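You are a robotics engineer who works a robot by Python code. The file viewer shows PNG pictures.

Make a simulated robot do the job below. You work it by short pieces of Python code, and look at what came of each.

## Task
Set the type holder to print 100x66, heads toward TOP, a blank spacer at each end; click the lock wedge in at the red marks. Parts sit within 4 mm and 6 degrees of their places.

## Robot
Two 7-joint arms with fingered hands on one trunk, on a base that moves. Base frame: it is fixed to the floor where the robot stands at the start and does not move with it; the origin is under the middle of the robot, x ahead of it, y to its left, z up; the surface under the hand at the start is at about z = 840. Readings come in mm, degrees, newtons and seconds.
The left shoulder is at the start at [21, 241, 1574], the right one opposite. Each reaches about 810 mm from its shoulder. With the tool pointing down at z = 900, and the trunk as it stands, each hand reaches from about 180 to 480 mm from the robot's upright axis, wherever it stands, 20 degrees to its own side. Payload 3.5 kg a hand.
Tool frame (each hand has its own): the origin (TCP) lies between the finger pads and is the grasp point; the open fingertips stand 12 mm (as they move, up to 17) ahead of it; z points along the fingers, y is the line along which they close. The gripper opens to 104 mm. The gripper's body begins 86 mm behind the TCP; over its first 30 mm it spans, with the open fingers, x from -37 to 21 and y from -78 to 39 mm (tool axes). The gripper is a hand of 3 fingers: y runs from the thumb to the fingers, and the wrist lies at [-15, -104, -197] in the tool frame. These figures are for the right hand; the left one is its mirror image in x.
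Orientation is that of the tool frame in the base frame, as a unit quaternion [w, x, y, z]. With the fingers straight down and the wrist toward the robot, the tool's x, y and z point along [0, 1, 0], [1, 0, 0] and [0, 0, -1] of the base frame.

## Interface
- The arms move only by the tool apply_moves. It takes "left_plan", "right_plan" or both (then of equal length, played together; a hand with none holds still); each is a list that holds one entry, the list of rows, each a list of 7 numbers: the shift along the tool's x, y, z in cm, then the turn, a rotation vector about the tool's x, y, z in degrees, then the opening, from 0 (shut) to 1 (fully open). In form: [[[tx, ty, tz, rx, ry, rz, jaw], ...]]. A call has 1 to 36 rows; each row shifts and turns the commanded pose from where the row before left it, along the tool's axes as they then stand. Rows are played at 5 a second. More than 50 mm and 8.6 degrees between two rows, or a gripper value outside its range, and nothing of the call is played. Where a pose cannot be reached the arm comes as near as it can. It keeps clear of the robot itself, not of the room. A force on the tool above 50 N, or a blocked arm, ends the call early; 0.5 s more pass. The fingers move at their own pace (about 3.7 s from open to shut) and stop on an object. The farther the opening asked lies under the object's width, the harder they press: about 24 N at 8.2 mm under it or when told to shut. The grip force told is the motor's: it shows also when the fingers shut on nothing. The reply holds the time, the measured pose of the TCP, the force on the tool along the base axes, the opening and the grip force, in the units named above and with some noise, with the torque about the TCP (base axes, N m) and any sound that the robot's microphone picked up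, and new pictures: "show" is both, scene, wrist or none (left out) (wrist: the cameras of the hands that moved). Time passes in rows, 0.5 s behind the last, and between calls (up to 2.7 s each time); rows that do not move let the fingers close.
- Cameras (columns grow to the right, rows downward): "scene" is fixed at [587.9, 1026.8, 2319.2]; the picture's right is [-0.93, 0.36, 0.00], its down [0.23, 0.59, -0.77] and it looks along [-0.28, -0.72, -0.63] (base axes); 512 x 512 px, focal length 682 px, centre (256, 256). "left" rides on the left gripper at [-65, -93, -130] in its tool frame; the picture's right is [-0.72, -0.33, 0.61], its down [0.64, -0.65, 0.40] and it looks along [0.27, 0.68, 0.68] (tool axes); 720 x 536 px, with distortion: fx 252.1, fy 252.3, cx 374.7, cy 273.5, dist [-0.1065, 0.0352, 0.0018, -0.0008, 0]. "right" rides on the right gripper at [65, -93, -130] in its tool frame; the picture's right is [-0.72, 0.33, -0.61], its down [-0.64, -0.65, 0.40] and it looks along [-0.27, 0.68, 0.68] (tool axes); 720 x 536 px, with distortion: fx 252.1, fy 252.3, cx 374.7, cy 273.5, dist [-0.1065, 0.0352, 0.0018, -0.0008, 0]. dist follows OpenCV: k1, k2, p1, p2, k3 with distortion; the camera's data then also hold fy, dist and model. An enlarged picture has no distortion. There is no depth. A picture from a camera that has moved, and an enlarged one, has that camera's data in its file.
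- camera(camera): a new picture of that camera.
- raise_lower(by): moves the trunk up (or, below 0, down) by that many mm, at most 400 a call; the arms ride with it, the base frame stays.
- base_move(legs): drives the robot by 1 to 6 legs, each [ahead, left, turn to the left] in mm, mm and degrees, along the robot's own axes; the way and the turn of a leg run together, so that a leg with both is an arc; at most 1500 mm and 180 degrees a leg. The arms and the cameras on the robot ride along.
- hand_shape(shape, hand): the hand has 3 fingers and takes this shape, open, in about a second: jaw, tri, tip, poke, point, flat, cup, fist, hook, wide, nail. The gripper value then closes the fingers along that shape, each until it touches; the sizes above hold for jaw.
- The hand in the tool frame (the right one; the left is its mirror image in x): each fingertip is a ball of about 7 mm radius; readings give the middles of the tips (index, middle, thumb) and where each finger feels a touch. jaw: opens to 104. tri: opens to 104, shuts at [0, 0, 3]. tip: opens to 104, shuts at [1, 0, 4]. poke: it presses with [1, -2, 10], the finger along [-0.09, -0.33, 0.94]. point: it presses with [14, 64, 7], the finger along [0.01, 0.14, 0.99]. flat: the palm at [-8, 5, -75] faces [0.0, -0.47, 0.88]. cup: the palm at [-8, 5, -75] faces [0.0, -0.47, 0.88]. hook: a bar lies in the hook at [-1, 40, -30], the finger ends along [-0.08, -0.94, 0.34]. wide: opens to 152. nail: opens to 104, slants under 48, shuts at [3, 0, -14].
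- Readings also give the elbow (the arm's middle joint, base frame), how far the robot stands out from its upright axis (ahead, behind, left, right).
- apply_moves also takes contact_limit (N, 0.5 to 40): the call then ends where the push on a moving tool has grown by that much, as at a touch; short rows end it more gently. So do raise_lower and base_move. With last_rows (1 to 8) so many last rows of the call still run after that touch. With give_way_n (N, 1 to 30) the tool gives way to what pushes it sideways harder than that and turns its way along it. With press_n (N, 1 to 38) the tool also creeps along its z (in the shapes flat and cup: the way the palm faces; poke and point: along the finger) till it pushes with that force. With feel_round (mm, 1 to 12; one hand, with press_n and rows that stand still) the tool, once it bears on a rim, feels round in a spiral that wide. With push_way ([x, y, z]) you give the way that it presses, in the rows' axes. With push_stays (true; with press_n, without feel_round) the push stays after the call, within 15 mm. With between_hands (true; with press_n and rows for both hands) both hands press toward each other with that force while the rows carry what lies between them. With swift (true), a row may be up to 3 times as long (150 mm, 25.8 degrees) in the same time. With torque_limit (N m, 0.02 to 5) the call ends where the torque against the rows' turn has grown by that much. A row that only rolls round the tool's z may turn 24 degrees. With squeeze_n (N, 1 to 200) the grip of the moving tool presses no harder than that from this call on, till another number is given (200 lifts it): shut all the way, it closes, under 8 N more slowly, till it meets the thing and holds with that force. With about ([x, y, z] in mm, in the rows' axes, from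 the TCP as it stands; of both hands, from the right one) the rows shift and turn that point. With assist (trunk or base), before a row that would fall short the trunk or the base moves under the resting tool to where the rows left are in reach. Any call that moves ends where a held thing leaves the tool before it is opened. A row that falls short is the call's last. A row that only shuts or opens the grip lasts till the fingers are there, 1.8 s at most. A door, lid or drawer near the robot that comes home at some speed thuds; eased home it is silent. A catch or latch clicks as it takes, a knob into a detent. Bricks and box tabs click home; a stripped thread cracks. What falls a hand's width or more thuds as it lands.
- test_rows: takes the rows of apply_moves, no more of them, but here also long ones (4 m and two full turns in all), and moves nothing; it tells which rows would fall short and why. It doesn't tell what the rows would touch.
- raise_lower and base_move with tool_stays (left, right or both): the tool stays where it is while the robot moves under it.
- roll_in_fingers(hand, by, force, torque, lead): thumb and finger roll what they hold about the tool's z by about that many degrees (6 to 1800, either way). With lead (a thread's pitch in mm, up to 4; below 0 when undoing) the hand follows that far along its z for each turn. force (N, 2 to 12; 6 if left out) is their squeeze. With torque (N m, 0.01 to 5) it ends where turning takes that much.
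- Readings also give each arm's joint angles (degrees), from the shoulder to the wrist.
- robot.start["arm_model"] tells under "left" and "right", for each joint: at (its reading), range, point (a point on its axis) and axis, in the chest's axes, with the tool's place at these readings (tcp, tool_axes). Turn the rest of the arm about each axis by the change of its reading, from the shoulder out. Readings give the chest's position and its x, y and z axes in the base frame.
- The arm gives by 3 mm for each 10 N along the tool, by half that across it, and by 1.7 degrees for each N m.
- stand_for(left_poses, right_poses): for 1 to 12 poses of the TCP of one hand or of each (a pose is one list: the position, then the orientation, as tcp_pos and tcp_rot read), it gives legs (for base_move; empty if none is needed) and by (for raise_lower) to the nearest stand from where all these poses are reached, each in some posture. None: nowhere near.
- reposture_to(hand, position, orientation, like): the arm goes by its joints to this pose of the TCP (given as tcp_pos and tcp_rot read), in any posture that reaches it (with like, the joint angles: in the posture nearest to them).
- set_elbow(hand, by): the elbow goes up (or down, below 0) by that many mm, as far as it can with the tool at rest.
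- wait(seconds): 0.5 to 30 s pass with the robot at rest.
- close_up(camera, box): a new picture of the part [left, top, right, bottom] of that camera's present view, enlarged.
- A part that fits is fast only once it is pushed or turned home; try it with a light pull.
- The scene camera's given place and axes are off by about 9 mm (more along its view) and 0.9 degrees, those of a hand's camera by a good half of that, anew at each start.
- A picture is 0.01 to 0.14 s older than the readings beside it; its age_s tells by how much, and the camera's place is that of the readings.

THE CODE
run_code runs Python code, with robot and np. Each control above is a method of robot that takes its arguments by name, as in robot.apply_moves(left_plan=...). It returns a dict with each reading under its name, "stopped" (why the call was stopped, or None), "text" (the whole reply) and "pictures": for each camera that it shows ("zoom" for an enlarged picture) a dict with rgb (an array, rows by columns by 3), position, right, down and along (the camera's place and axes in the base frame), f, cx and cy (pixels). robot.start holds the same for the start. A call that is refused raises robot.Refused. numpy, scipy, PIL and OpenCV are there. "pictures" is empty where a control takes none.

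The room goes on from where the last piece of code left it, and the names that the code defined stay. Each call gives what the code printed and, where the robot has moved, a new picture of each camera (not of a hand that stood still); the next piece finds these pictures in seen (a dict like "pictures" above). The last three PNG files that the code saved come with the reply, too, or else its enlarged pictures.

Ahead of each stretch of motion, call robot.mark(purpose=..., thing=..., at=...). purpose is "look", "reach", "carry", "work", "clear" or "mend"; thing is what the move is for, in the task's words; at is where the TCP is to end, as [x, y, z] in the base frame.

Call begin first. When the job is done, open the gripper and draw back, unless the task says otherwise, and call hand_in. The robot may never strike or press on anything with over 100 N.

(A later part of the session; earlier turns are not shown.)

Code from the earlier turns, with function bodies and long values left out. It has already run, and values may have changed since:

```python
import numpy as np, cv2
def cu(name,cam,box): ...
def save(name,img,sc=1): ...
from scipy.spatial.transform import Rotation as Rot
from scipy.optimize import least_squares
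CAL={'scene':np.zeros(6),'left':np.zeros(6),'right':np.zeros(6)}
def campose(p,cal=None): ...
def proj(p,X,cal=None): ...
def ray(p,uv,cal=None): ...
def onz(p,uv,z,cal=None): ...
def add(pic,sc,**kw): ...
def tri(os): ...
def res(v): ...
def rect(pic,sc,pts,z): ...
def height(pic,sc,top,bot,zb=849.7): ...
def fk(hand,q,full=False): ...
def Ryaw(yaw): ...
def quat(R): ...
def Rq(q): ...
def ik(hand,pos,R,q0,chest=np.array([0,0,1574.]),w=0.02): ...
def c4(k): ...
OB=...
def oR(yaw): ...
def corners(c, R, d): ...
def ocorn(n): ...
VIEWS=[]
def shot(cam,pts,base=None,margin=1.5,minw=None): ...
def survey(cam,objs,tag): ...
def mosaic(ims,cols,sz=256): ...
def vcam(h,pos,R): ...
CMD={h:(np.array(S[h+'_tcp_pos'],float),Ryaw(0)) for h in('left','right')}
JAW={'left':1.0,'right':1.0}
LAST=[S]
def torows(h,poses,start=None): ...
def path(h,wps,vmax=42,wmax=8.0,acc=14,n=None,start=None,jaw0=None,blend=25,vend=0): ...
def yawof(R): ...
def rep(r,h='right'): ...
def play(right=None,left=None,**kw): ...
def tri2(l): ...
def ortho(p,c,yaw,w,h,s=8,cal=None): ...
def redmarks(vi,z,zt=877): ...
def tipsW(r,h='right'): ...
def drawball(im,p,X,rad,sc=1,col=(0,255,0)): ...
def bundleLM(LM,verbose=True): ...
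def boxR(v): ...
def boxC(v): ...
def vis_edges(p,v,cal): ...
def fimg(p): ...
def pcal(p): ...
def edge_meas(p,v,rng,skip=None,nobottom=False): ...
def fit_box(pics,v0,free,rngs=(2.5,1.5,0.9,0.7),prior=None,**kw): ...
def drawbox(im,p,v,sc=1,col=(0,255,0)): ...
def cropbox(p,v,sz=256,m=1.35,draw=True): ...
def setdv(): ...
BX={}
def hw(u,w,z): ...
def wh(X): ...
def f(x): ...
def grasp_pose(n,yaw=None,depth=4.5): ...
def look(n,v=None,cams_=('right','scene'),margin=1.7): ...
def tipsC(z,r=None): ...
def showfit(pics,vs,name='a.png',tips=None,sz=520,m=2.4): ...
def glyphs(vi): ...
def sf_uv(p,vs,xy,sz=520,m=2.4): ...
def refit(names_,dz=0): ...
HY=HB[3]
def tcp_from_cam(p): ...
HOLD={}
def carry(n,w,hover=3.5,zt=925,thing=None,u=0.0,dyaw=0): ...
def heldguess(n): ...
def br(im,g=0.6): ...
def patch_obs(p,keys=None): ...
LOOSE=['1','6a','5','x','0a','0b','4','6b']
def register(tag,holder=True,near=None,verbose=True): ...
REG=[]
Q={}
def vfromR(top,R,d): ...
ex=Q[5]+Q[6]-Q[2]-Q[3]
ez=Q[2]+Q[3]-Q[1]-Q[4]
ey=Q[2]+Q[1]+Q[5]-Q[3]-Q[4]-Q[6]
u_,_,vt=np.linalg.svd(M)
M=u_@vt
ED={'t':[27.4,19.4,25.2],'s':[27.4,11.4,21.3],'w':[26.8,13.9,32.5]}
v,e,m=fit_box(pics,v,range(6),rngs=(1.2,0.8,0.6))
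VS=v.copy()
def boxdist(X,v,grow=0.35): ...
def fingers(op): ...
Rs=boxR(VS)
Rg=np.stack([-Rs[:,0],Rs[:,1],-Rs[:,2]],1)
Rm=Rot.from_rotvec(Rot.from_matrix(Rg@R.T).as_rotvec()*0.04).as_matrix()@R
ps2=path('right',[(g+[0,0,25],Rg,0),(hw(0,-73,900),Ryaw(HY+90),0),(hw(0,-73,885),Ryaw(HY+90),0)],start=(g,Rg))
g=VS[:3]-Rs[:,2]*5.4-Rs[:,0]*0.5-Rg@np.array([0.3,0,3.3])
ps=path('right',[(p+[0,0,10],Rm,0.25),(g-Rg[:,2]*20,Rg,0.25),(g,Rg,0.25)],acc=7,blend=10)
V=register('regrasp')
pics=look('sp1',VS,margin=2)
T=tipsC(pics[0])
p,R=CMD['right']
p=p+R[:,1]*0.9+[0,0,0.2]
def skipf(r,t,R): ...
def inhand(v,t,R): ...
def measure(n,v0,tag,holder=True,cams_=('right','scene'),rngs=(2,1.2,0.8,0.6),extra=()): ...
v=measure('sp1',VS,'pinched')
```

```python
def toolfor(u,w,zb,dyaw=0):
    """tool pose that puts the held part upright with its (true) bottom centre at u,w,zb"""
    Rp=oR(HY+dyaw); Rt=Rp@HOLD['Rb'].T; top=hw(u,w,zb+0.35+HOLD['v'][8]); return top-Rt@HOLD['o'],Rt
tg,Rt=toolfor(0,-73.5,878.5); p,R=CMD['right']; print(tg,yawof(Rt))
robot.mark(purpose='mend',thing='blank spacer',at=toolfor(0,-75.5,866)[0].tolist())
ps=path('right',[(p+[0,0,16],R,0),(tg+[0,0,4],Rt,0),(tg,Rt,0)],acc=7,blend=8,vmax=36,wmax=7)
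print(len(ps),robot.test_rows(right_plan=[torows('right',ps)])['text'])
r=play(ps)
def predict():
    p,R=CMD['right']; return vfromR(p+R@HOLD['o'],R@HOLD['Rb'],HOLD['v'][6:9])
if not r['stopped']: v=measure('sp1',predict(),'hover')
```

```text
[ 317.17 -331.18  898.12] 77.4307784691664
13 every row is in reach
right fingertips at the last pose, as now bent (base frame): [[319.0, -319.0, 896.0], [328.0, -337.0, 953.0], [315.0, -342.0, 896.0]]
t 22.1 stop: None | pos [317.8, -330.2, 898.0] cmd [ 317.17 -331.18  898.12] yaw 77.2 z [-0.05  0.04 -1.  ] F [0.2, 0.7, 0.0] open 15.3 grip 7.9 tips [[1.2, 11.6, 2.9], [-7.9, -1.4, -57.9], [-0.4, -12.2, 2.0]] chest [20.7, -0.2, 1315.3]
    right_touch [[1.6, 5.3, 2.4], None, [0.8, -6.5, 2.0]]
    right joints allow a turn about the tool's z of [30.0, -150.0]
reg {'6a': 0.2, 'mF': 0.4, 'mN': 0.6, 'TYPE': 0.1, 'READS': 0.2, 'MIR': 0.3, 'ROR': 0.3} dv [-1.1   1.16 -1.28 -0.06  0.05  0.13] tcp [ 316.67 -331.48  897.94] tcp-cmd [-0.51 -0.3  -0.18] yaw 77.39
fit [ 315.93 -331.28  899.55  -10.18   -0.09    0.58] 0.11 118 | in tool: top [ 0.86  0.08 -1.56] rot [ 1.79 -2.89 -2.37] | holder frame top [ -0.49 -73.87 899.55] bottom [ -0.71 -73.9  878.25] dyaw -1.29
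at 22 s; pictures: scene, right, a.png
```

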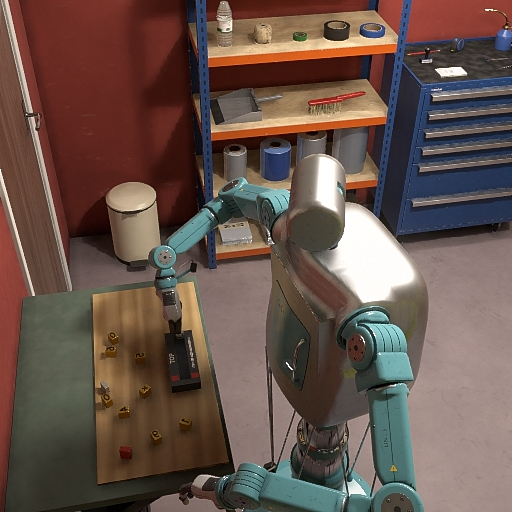

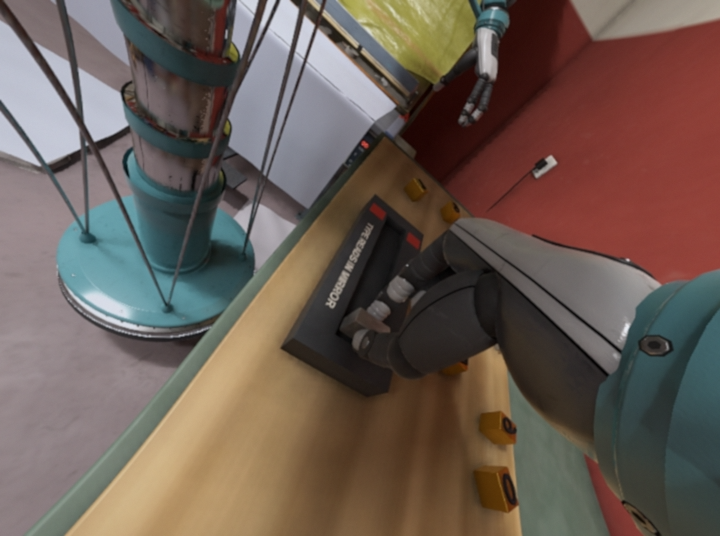

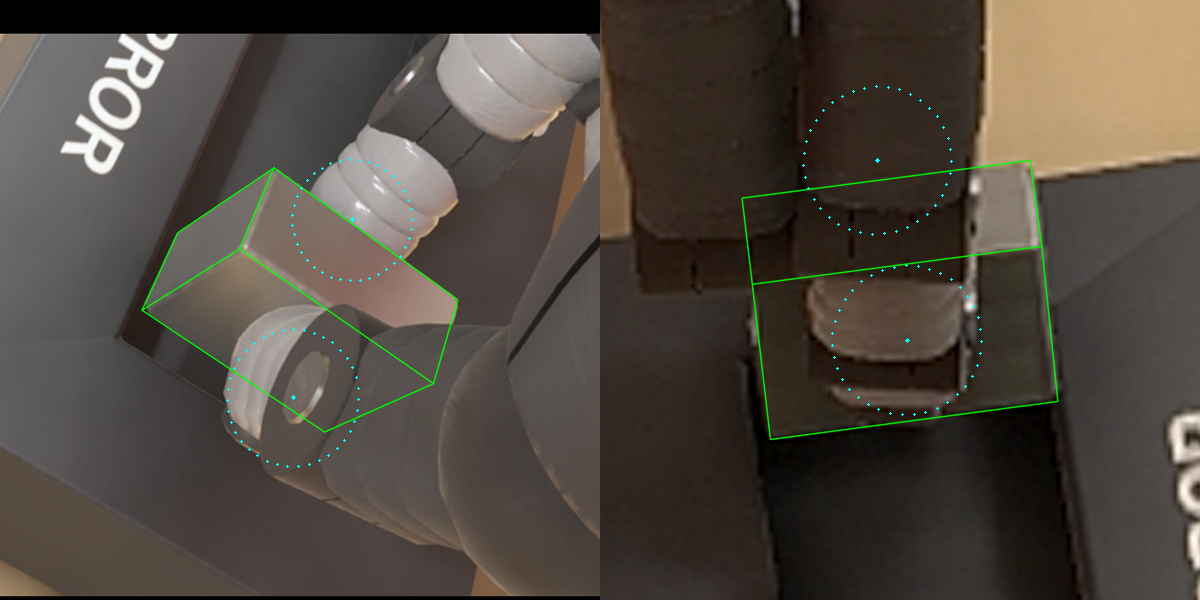

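```python
def drawball(im,p,X,rad,sc=1,col=(0,255,0)):
    cal=pcal(p); c,R=campose(p,cal); d=X-c; d/=np.linalg.norm(d); a=np.cross(d,[0,0.3,1]); a/=np.linalg.norm(a); bb=np.cross(d,a)
    t=np.linspace(0,2*np.pi,40)[:,None]; uv=proj(p,X+rad*(np.cos(t)*a+np.sin(t)*bb),cal)*sc
    for u in uv: cv2.circle(im,(int(u[0]),int(u[1])),1,col,-1)
def cmdfor(u,w,zb,dyaw=0):
    t,Rt=toolfor(u,w,zb,dyaw); pc,Rc=REG[-1]['cmd']
    return t+(pc-HOLD['t']),Rt@HOLD['R'].T@Rc
ps=[(*cmdfor(0,w,z),0) for w,z in[(-73.9,877.2),(-73.9,875),(-74.0,872),(-74.8,869),(-75.3,866.6)]]
r=play(ps,contact_limit=4)
v=measure('sp1',predict(),'in')
```

```text
t 23.6 stop: None | pos [318.0, -332.6, 888.0] cmd [ 317.46 -332.65  886.83] yaw 78.5 z [-0.04  0.03 -1.  ] F [0.0, -0.3, 2.2] open 15.3 grip 8.2 tips [[1.2, 11.6, 2.9], [-7.9, -1.4, -57.9], [-0.4, -12.2, 2.0]] chest [20.4, -0.1, 1315.3]
    right_touch [[1.7, 6.0, 3.3], None, [1.9, -8.5, 4.9]]
    right joints allow a turn about the tool's z of [30.0, -140.0]
reg {'6a': 0.3, 'mF': 0.3, 'mN': 0.3, 'TYPE': 0.2, 'READS': 0.2, 'MIR': 0.2, 'ROR': 0.2} dv [-0.7   0.27 -0.74 -0.04 -0.06  0.02] tcp [ 316.9  -333.38  887.94] tcp-cmd [-0.56 -0.73  1.11] yaw 78.66
fit [ 315.88 -333.2   889.77   -9.32   -0.57   -0.17] 0.11 116 | in tool: top [ 1.12  0.03 -1.78] rot [ 2.17 -2.83 -1.97] | holder frame top [ -0.25 -75.78 889.77] bottom [ -0.19 -75.99 868.47] dyaw -0.43
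at 24 s; pictures: scene, right, a.png
```

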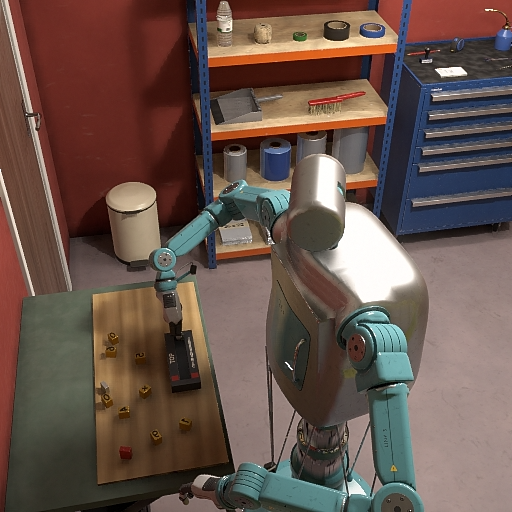

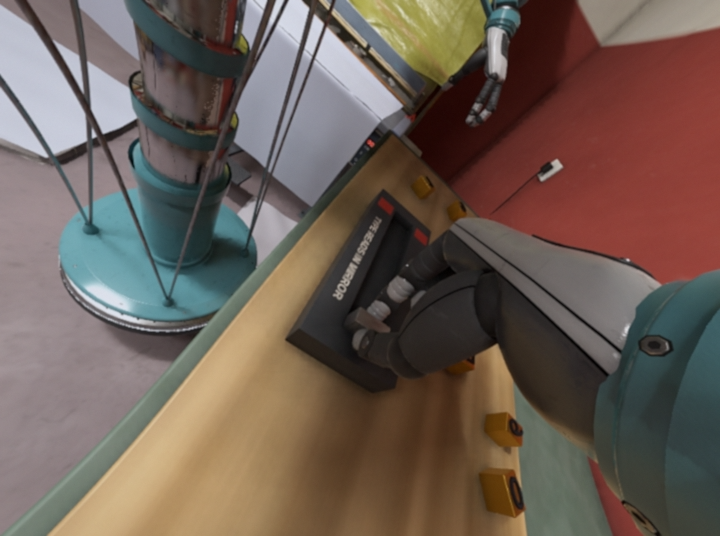

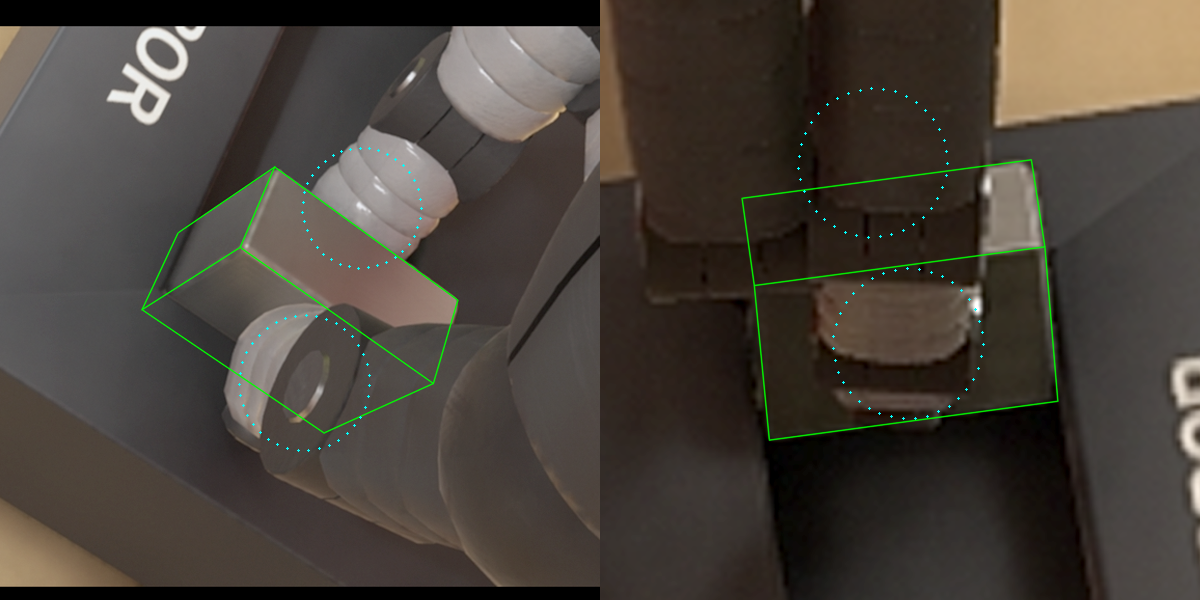

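```python
p,R=CMD['right']
robot.mark(purpose='clear',thing='blank spacer',at=(p+[0,0,30]).tolist())
r=play([(p+[0,0,1.0],R,0.2),(p+[0,0,2.2],R,0.24),(p+[0,0,4],R,0.27)])
def seated(n,w):
    k=OB[n][0]; return np.r_[hw(0,w,864.2+ED[k][2]),HY,0,0,ED[k]]
v=measure('sp1',seated('sp1',-75.6),'released')
```

```text
t 25.4 stop: None | pos [316.4, -332.8, 890.8] cmd [ 317.46 -332.65  890.83] yaw 78.5 z [-0.04  0.04 -1.  ] F [-0.8, 0.3, 0.4] open 28.5 grip 0.0 tips [[0.2, 20.1, 3.1], [-8.5, -3.6, -49.5], [0.2, -22.0, 3.1]] chest [20.6, -0.2, 1315.3]
    right joints allow a turn about the tool's z of [30.0, -140.0]
reg {'6a': 0.4, 'mF': 0.8, 'mN': 0.3, 'TYPE': 0.3, 'READS': 0.2, 'MIR': 0.3, 'ROR': 0.3} dv [-1.44  1.1  -1.87  0.05 -0.13 -0.14] tcp [ 316.65 -333.27  890.25] tcp-cmd [-0.81 -0.62 -0.58] yaw 78.65
fit [ 315.92 -333.26  885.79  -10.36    1.56   -1.15] 0.15 121 | in tool: top [ 0.5  -0.25  4.48] rot [-0.01 -3.82 -1.01] | holder frame top [ -0.2  -75.83 885.79] bottom [  0.24 -75.26 864.5 ] dyaw -1.47
at 25 s; pictures: scene, right, a.png
```

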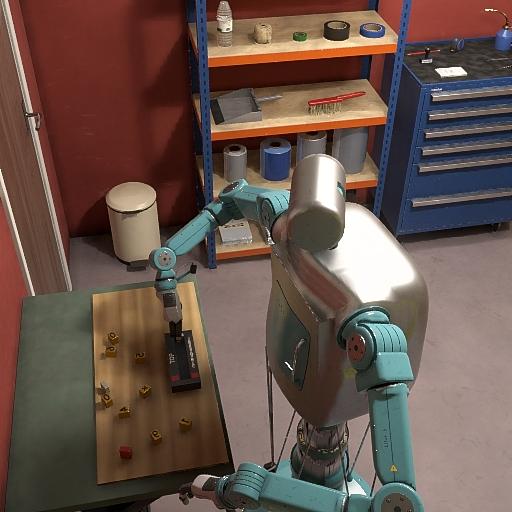

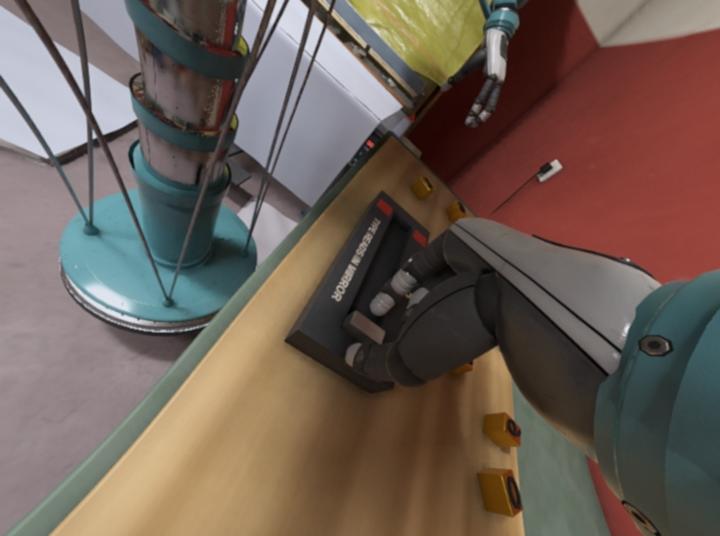

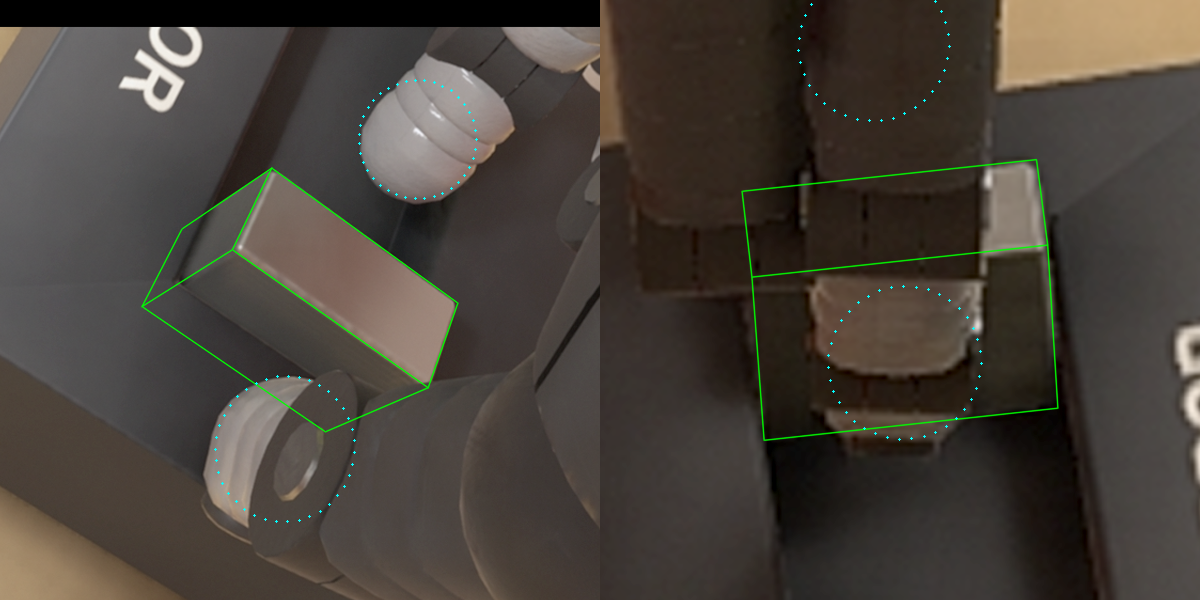

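```python
PLACED={'sp1':seated('sp1',-75.7)}
def resync():
    V=REG[-1]; p,R=CMD['right']; CMD['right']=(p+0.7*(V['tcp'][0]-V['cmd'][0]),R)
def reach(n,thing,yaw=None,depth=8.0,op=0.42,zt=925,via=None,dry=False):
    g,Rg=grasp_pose(n,yaw,depth); p,R=CMD['right']
    wps=[(np.r_[p[:2],zt],R,max(op,JAW['right']) if JAW['right']>op else op)]
    if via: wps+=via
    wps+=[(np.r_[g[:2],zt-8],Rg,op),(g,Rg,op)]
    ps=path('right',wps,acc=10,blend=18)
    t=robot.test_rows(right_plan=[torows('right',ps)])['text']
    if dry or not t.startswith('every row'): print(len(ps),t); return None
    robot.mark(purpose='reach',thing=thing,at=g.tolist())
    r=play(ps); print(r['right_joint angles']); atgrasp(n); return r
def atgrasp(n):
    V=register('at '+n,holder=False,near=n); pics=look(n,cams_=('right','scene','left')); pics[0]['dv']=V['dv']
    for p in pics:
        if p['cam']=='left': p['dv']=VIEWS[6]['dv']
    t,R=V['tcp']; v,e,m=fit_box(pics[:1],np.r_[BX[n][:6],ED[OB[n][0]]],[0,1,3],skip=skipf(LAST[0],t,R),prior=[3,3,5])
    T=tipsC(pics[0]); print('seen-model',v[:4]-BX[n][:4],'tips in part frame',(T-v[:3])@boxR(v)); HOLD['err']=v[:3]-T.mean(0)
    showfit(pics,[BX[n]],tips=T,sz=480)
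resync()
r=reach('1','type 1')
```

```text
t 30.6 stop: None | pos [380.1, -46.0, 868.8] cmd [378.48 -45.97 868.95] yaw -40.8 z [ 0. -0. -1.] F [0.5, -0.9, 0.0] open 40.8 grip 0.1 tips [[-0.5, 29.1, 4.4], [-9.1, -2.6, -47.1], [0.1, -29.4, 3.1]] chest [20.6, -0.2, 1315.4]
    right joints allow a turn about the tool's z of [10.0, -280.0]
[17.0, -1.0, -53.3, 95.4, -27.6, -105.0, 86.1]
reg {'6b': 0.9, '4': 0.5} dv [-0.83  0.35 -0.34  0.   -0.01 -0.01] tcp [380.35 -46.01 867.62] tcp-cmd [ 1.87 -0.04 -1.33] yaw -40.83
seen-model [ 0.57  0.29  0.   -0.96] tips in part frame [[ 30.7    0.57 -10.2 ]
 [-27.81   0.28  -8.96]]
at 31 s; pictures: scene, right, a.png
```

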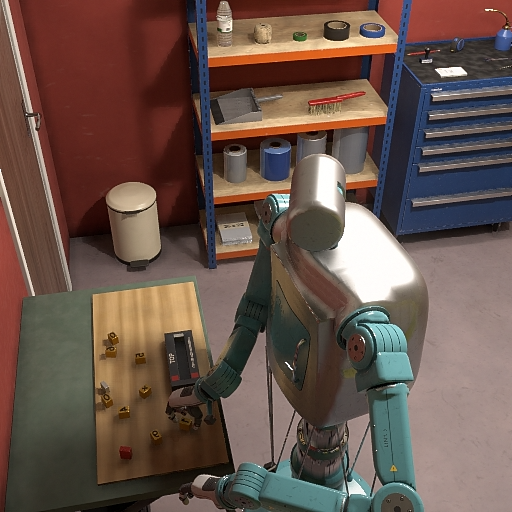

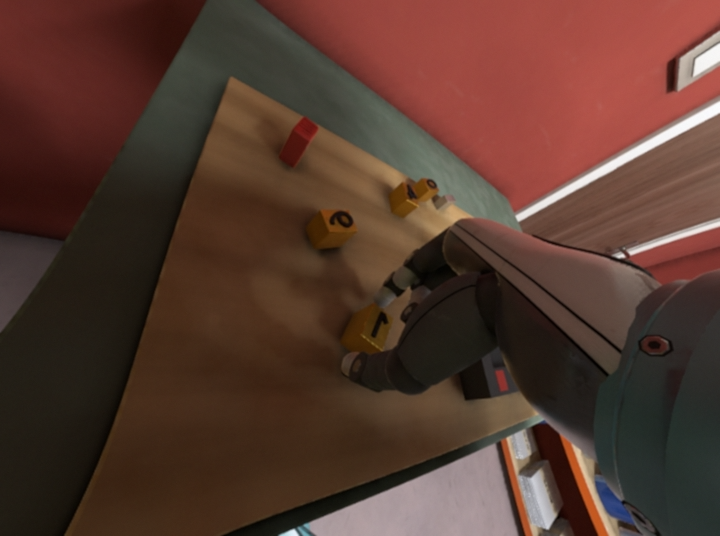

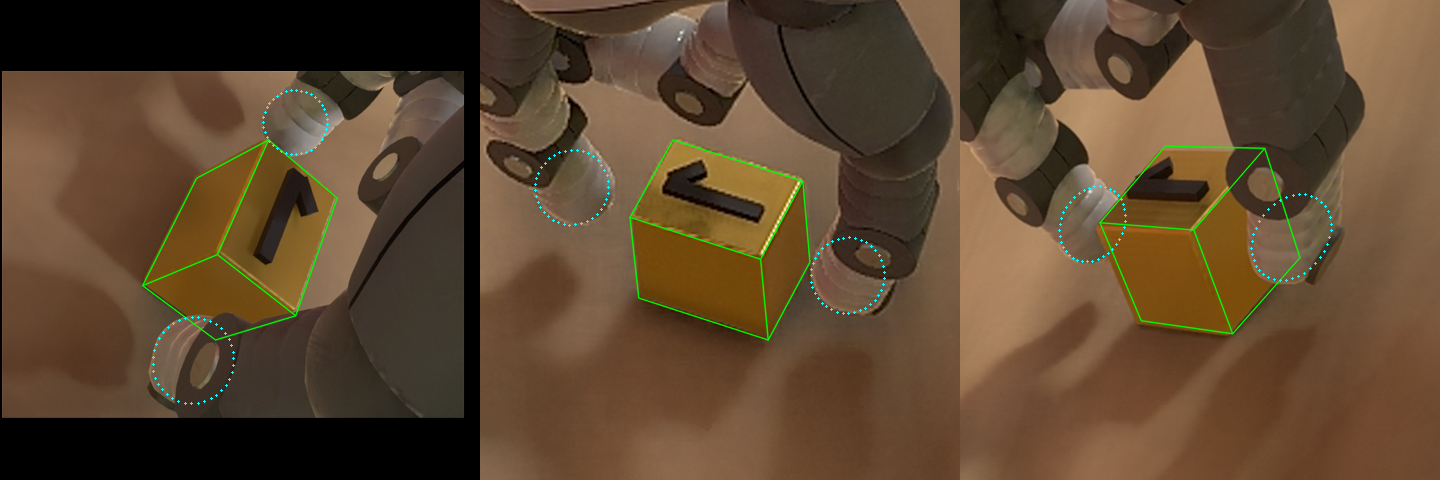

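```python
def pinch(n,depth=8.5,sq=8):
    p,R=CMD['right']; e=HOLD['err'].copy(); e[2]-=depth; p=p+0.8*e
    r=play([(p,R,JAW['right']-0.08),(p,R,0.0),(p,R,0.0)],squeeze_n=sq)
    if n in LOOSE: LOOSE.remove(n)
    return measure(n,np.r_[BX[n][:6],ED[OB[n][0]]],'pinch '+n,holder=False,cams_=('right','scene','left'))
v=pinch('1')
```

```text
t 32.7 stop: None | pos [379.0, -44.3, 869.0] cmd [377.39 -45.46 869.81] yaw -40.8 z [ 0.  0. -1.] F [0.2, -1.2, -0.3] open 22.0 grip 8.4 tips [[-0.1, 17.7, 3.5], [-8.5, -4.1, -54.2], [0.1, -20.0, 3.2]] chest [20.6, -0.2, 1315.4]
    left_mean force [0.1, -0.24, 0.21]
    right_mean force [0.56, 0.3, 0.12]
    right_touch [[-0.8, 12.7, 3.9], None, [0.5, -15.2, 2.8]]
    right joints allow a turn about the tool's z of [10.0, -280.0]
reg {'6b': 0.1, '4': 0.2} dv [-0.65  0.21  0.07 -0.03 -0.09 -0.03] tcp [378.27 -44.34 870.05] tcp-cmd [0.88 1.12 0.24] yaw -40.80
fit [377.31 -44.28 874.14 -41.97  -0.16   1.26] 0.12 283 | in tool: top [-0.58 -0.77 -4.09] rot [ 1.28 -0.11  1.17] | holder frame top [ 15.78 219.17 874.14] bottom [ 15.28 219.41 848.95] dyaw -33.08
at 33 s; pictures: scene, right, a.png
```

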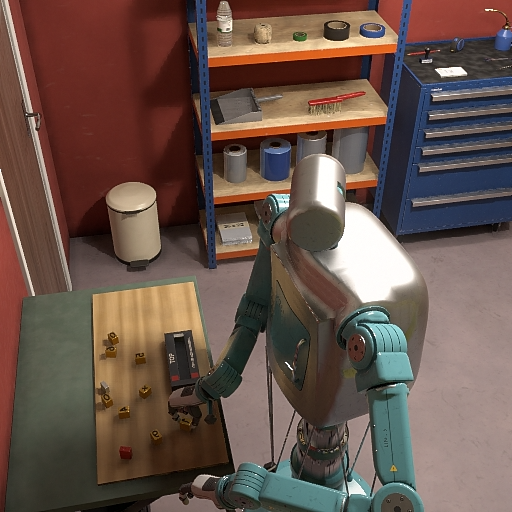

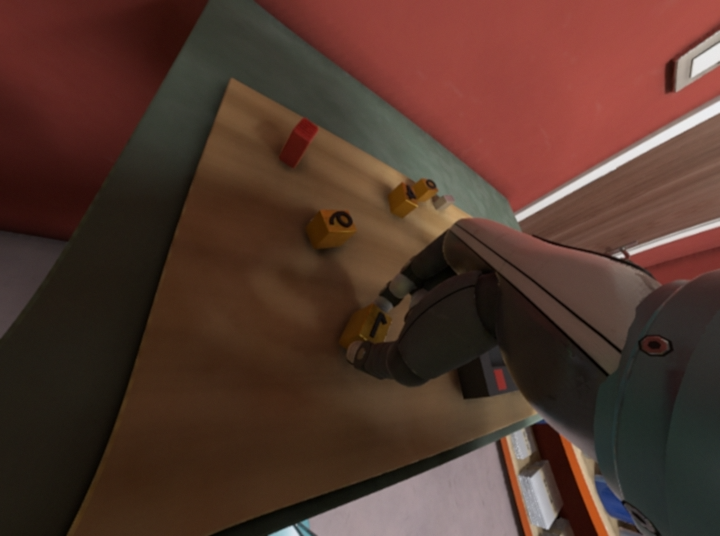

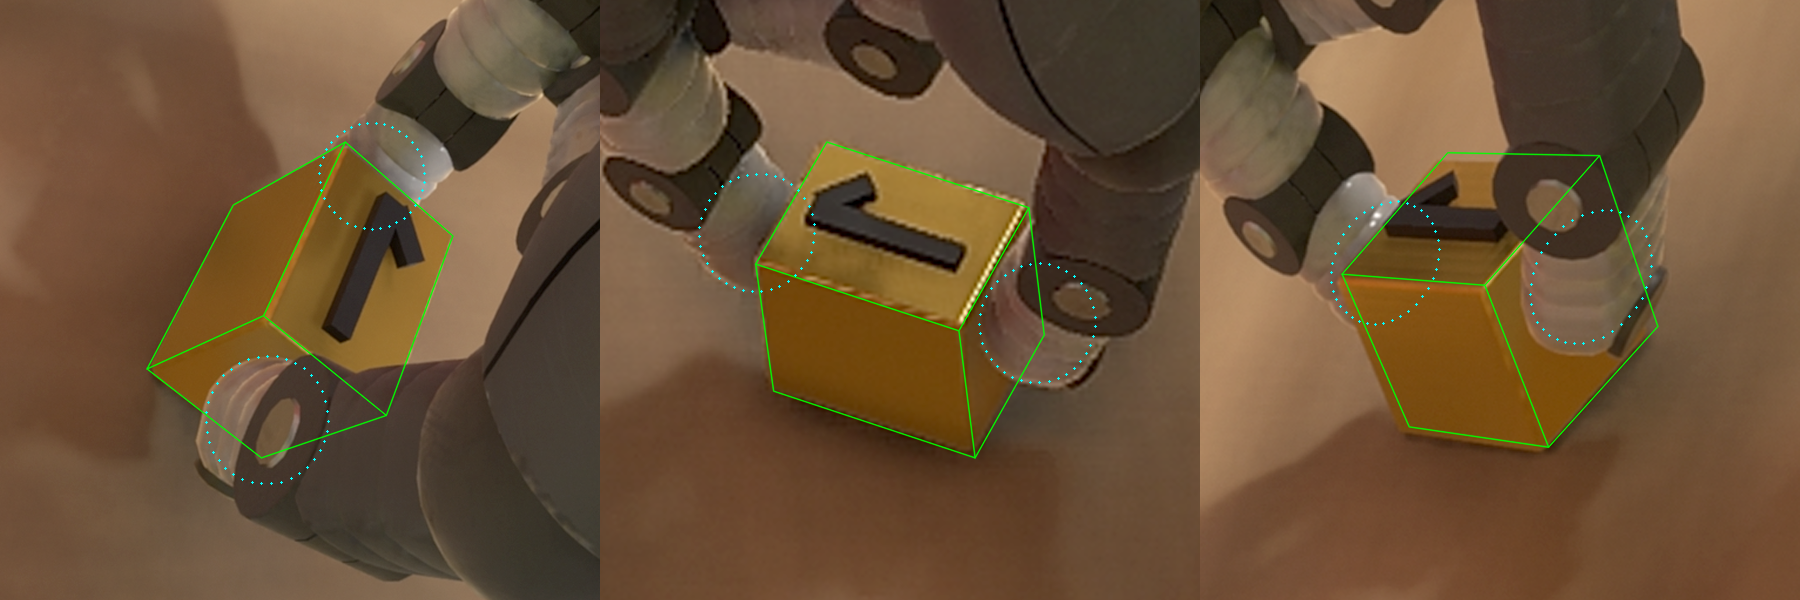

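```python
p,R=CMD['right']
robot.mark(purpose='carry',thing='type 1',at=toolfor(0,-59.4,868)[0].tolist())
ps=path('right',[(p+[0,0,14],R,0),(p+[-8,-36,36],Ryaw(-36),0)],acc=8,blend=12,vmax=26,wmax=6)
r=play(ps)
if not r['stopped']: v=measure('1',predict(),'lift',cams_=('right','scene','left'))
```

```text
t 34.4 stop: None | pos [370.7, -80.2, 905.8] cmd [369.39 -81.46 905.81] yaw -36.4 z [ 0.   -0.01 -1.  ] F [0.8, -0.6, -1.7] open 22.0 grip 7.8 tips [[-0.1, 17.7, 3.5], [-9.4, -3.2, -58.7], [0.4, -20.9, 3.2]] chest [20.6, -0.1, 1315.4]
    right_touch [[0.0, 13.1, 4.0], None, [0.2, -15.2, 3.3]]
    right joints allow a turn about the tool's z of [10.0, -290.0]
reg {'6b': 0.3, '4': 0.2, '0b': 0.4, 'mN': 0.3, 'TYPE': 0.2, 'READS': 0.2, 'MIR': 0.2, 'ROR': 0.2} dv [-0.6   0.46  0.45  0.   -0.06  0.  ] tcp [369.89 -80.33 905.49] tcp-cmd [ 0.49  1.12 -0.32] yaw -36.15
fit [368.56 -80.58 909.6  -36.65   0.19   1.15] 0.15 290 | in tool: top [-0.99 -0.92 -4.11] rot [1.37 0.36 0.5 ] | holder frame top [ 12.74 181.95 909.6 ] bottom [ 12.33 182.26 884.4 ] dyaw -27.76
at 34 s; pictures: scene, right, a.png
```

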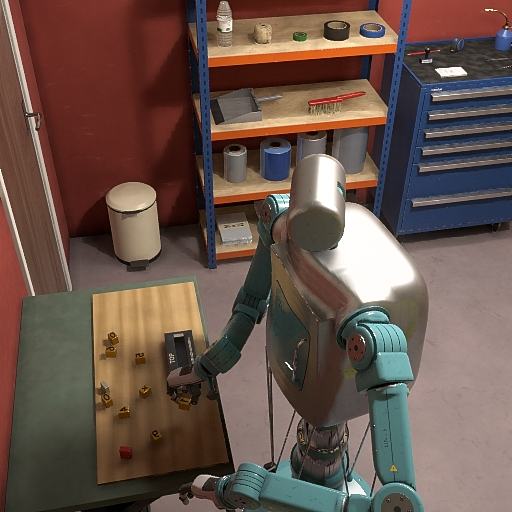

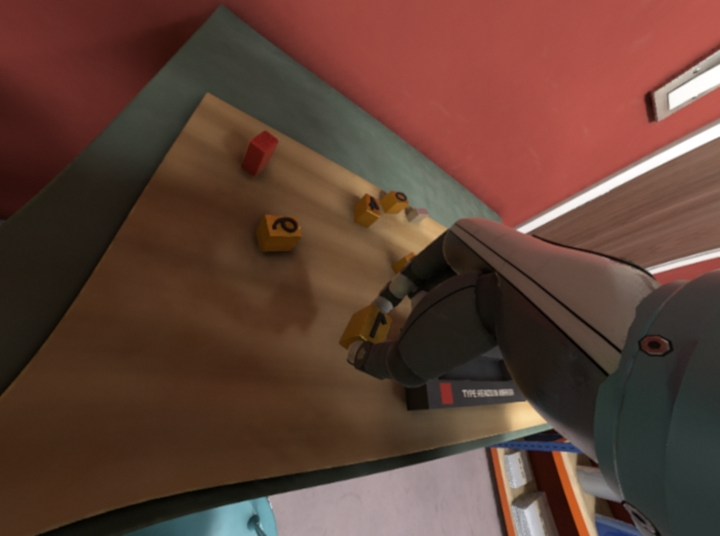

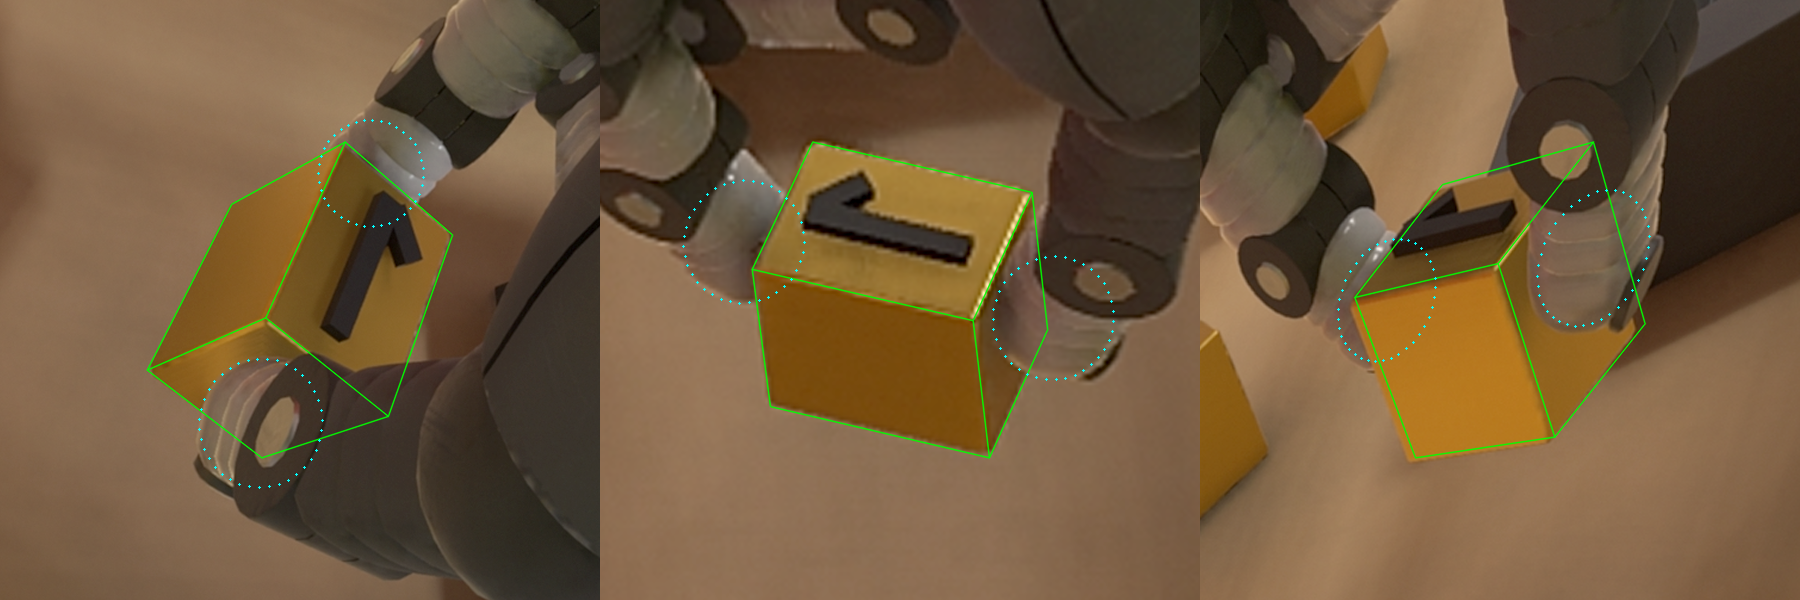

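```python
tg,Rt=toolfor(0,-57,878.7)
ps=path('right',[(tg+[2,12,13],Rt,0),(tg+[0,0,6],Rt,0),(tg,Rt,0)],acc=7,blend=8,vmax=28,wmax=6)
print(len(ps),robot.test_rows(right_plan=[torows('right',ps)])['text'])
r=play(ps); print(r['right_joint angles'])
if not r['stopped']: v=measure('1',predict(),'hover',extra=[PLACED['sp1']])
```

```text
13 every row is in reach
right fingertips at the last pose, as now bent (base frame): [[339.0, -315.0, 897.0], [315.0, -320.0, 959.0], [300.0, -309.0, 897.0]]
t 37.5 stop: None | pos [320.5, -313.1, 901.2] cmd [ 320.17 -313.88  900.16] yaw -8.3 z [ 0.02 -0.01 -1.  ] F [-0.3, -0.5, -1.3] open 21.8 grip 7.8 tips [[-0.1, 17.7, 3.5], [-9.4, -3.2, -58.7], [0.4, -20.9, 3.2]] chest [20.6, -0.3, 1315.2]
    right_touch [[0.1, 12.6, 4.2], None, [-0.9, -14.7, 3.1]]
    right joints allow a turn about the tool's z of [90.0, -40.0]
[-11.4, 65.5, -29.0, 132.9, 4.2, -62.7, 72.8]
reg {'5': 0.5, 'x': 0.4, '4': 1.0, '6a': 0.1, 'mF': 0.3, 'mN': 0.1, 'TOP': 0.3, 'TYPE': 0.2, 'READS': 0.1, 'MIR': 0.1, 'ROR': 0.1} dv [-0.3   0.75 -1.36  0.1  -0.02  0.06] tcp [ 320.61 -313.36  900.81] tcp-cmd [0.44 0.52 0.65] yaw -8.31
fit [ 319.38 -314.01  904.58   -8.45   -0.72   -0.24] 0.1 190 | in tool: top [-0.83 -1.05 -3.79] rot [ 1.   -0.48  0.13] | holder frame top [  0.24 -56.27 904.58] bottom [  0.35 -56.59 879.39] dyaw 0.44
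at 38 s; pictures: scene, right, a.png
```

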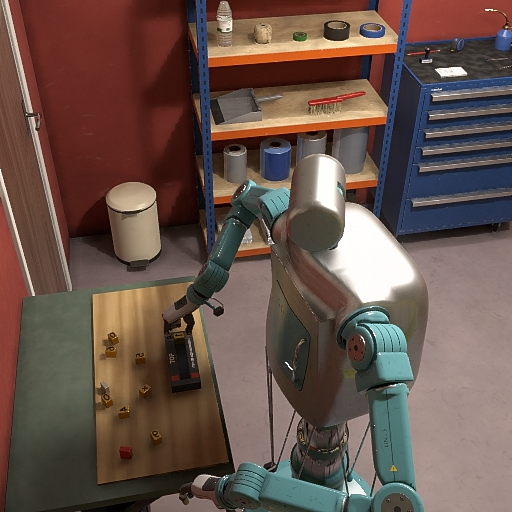

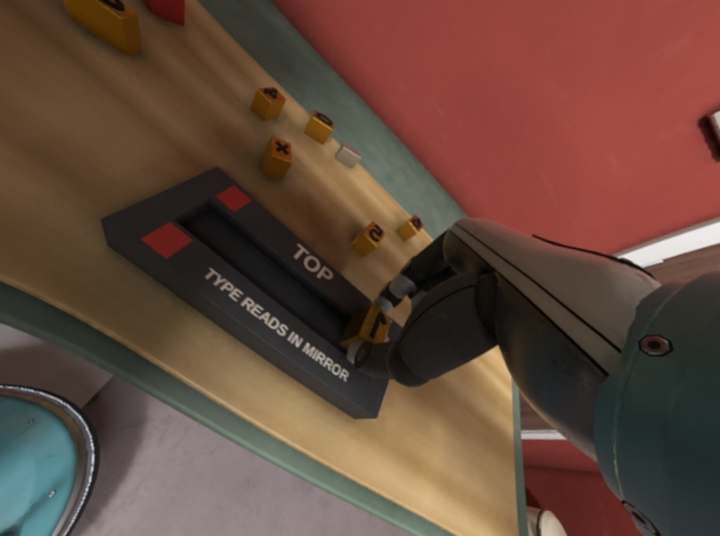

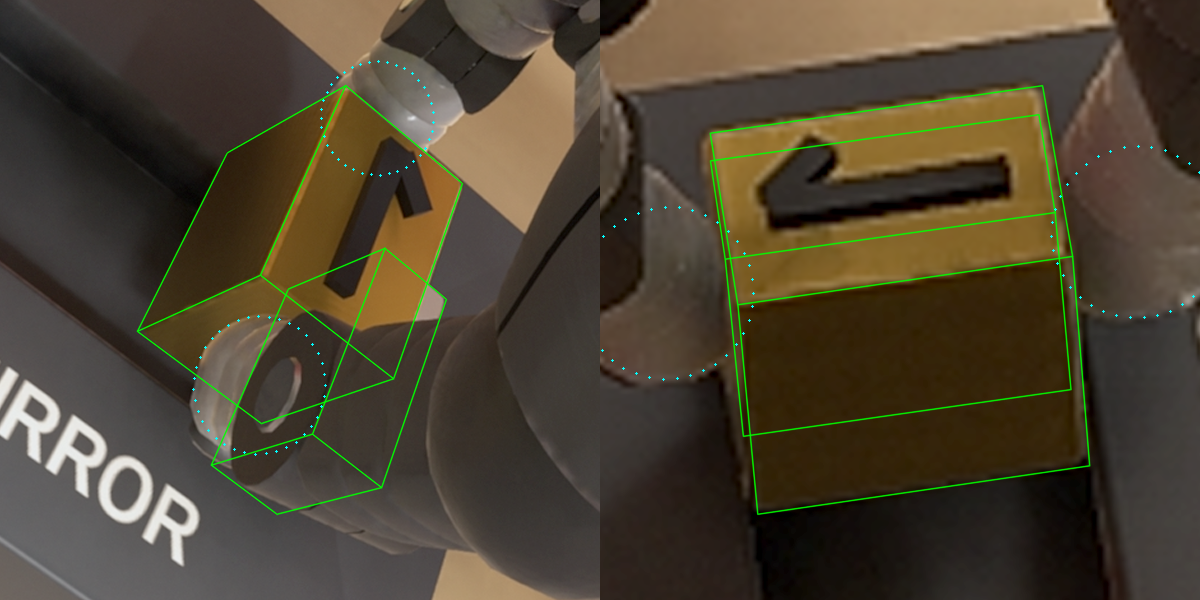

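```python
def reg_scene(p):
    O=patch_obs(p)
    if not O: return
    def res(x):
        dv=np.r_[x,0,0,0,0]; r=[]
        for n,z,uv,X in O:
            c,d=ray(z,uv,CAL['scene']+dv); e=X-c; r+=list((e-d*(e@d))/0.1)
        return np.array(r)
    s=least_squares(res,np.zeros(2),loss='cauchy'); p['dv']=np.r_[s.x,0,0,0,0]; print('scene shift',s.x,len(O))
def measure(n,v0,tag,holder=True,cams_=('right','scene'),rngs=(2,1.2,0.8,0.6),extra=(),free=range(6),inslot=False):
    V=register(tag,holder,near=n); t,R=V['tcp']; pics=look(n,v0,cams_,margin=2.0); pics[0]['dv']=V['dv']; pics[0]['w']=1.2
    for p in pics:
        if p['cam']=='left': p['dv']=VIEWS[6]['dv']; p['w']=0.5
        if p['cam']=='scene' and holder: reg_scene(p)
    sk0=skipf(LAST[0],t,R)
    def sk(p,X,c):
        if inslot and X[2]<876.5:
            L=wh(X+(c-X)*(876.5-X[2])/(c[2]-X[2]))
            if abs(L[0])>12 or abs(L[1])>80: return True
        return sk0(p,X,c)
    free=list(free)
    v,e,m=fit_box(pics,v0,free,rngs=rngs,skip=sk,prior=np.array([3,3,3,8,8,8])[free])
    o,rv,Rb=inhand(v,t,R); print('fit',v[:6],round(e,2),m,'| in tool: top',o,'rot',rv,'\n   holder frame top',wh(v[:3]),'bottom',wh(v[:3]-boxR(v)[:,2]*v[8]),'dyaw %.2f'%(v[3]-HY))
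    HOLD.update(o=o,Rb=Rb,v=v,t=t,R=R,pics=pics)
    showfit(pics,[v,*extra],tips=tipsC(pics[0]),m=2.1,sz=560); return v
v=measure('1',predict(),'hover')
```

```text
reg {'5': 0.5, 'x': 0.4, '4': 1.0, '6a': 0.1, 'mF': 0.3, 'mN': 0.1, 'TOP': 0.3, 'TYPE': 0.2, 'READS': 0.1, 'MIR': 0.1, 'ROR': 0.1} dv [-0.3   0.75 -1.36  0.1  -0.02  0.06] tcp [ 320.61 -313.36  900.81] tcp-cmd [0.44 0.52 0.65] yaw -8.31
scene shift [0.1  0.25] 6
fit [ 319.42 -314.01  904.37   -8.29   -0.89   -0.19] 0.07 192 | in tool: top [-0.82 -1.01 -3.57] rot [ 1.04 -0.65 -0.03] 
   holder frame top [  0.29 -56.27 904.37] bottom [  0.37 -56.65 879.17] dyaw 0.60
at 38 s; pictures: a.png
```

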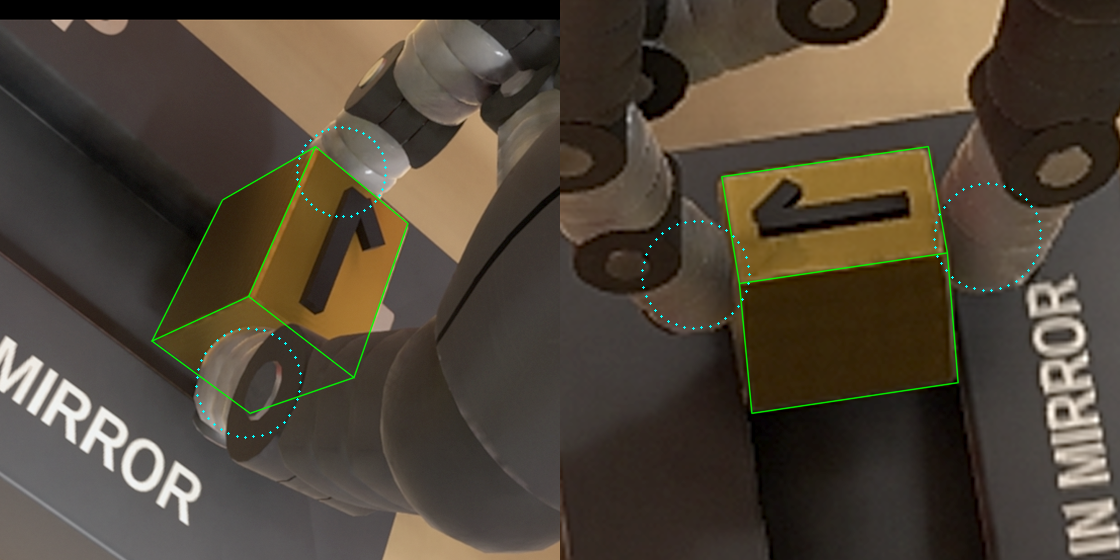

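```python
def insert(n,w1,ztcp=889.2):
    v=HOLD['v']; b0=wh(v[:3]-boxR(v)[:,2]*v[8]); w0=max(b0[1],w1+2.0); zb=ztcp-(HOLD['t'][2]-b0[2]+0.35); zb=max(zb,863.8)
    ps=[(*cmdfor(0,w,z),0) for w,z in[(w0,877.3),(w0,875),(w0-0.2,872),((w0+2*w1)/3,zb+1.5),(w1,zb)]]
    r=play(ps,contact_limit=4)
    return measure(n,predict(),'in',inslot=True)
v=insert('1',-59.5)
```

```text
t 38.9 stop: None | pos [320.4, -314.5, 888.8] cmd [ 319.39 -316.99  888.56] yaw -8.9 z [ 0.02  0.   -1.  ] F [0.3, 0.9, 1.1] open 21.7 grip 8.2 tips [[-0.1, 17.7, 3.5], [-9.4, -3.2, -58.7], [0.4, -20.9, 3.2]] chest [20.6, -0.2, 1315.2]
    right_touch [[0.0, 13.9, 4.0], None, [0.9, -17.4, 5.1]]
    right joints allow a turn about the tool's z of [90.0, -40.0]
reg {'5': 0.7, 'x': 0.4, '4': 1.0, '6a': 0.3, 'mF': 0.3, 'mN': 0.0, 'TOP': 0.2, 'TYPE': 0.2, 'READS': 0.2, 'MIR': 0.1, 'ROR': 0.3} dv [ 0.71  0.15  1.03  0.08 -0.02 -0.01] tcp [ 319.65 -315.44  889.18] tcp-cmd [0.25 1.54 0.63] yaw -8.81
scene shift [0.06 0.18] 6
fit [ 318.45 -316.28  892.33   -8.31   -0.38   -1.15] 0.06 165 | in tool: top [-0.99 -0.98 -3.17] rot [ 0.25 -0.65 -0.5 ] 
   holder frame top [ -0.32 -58.66 892.33] bottom [  0.18 -58.82 867.13] dyaw 0.58
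at 39 s; pictures: scene, right, a.png
```

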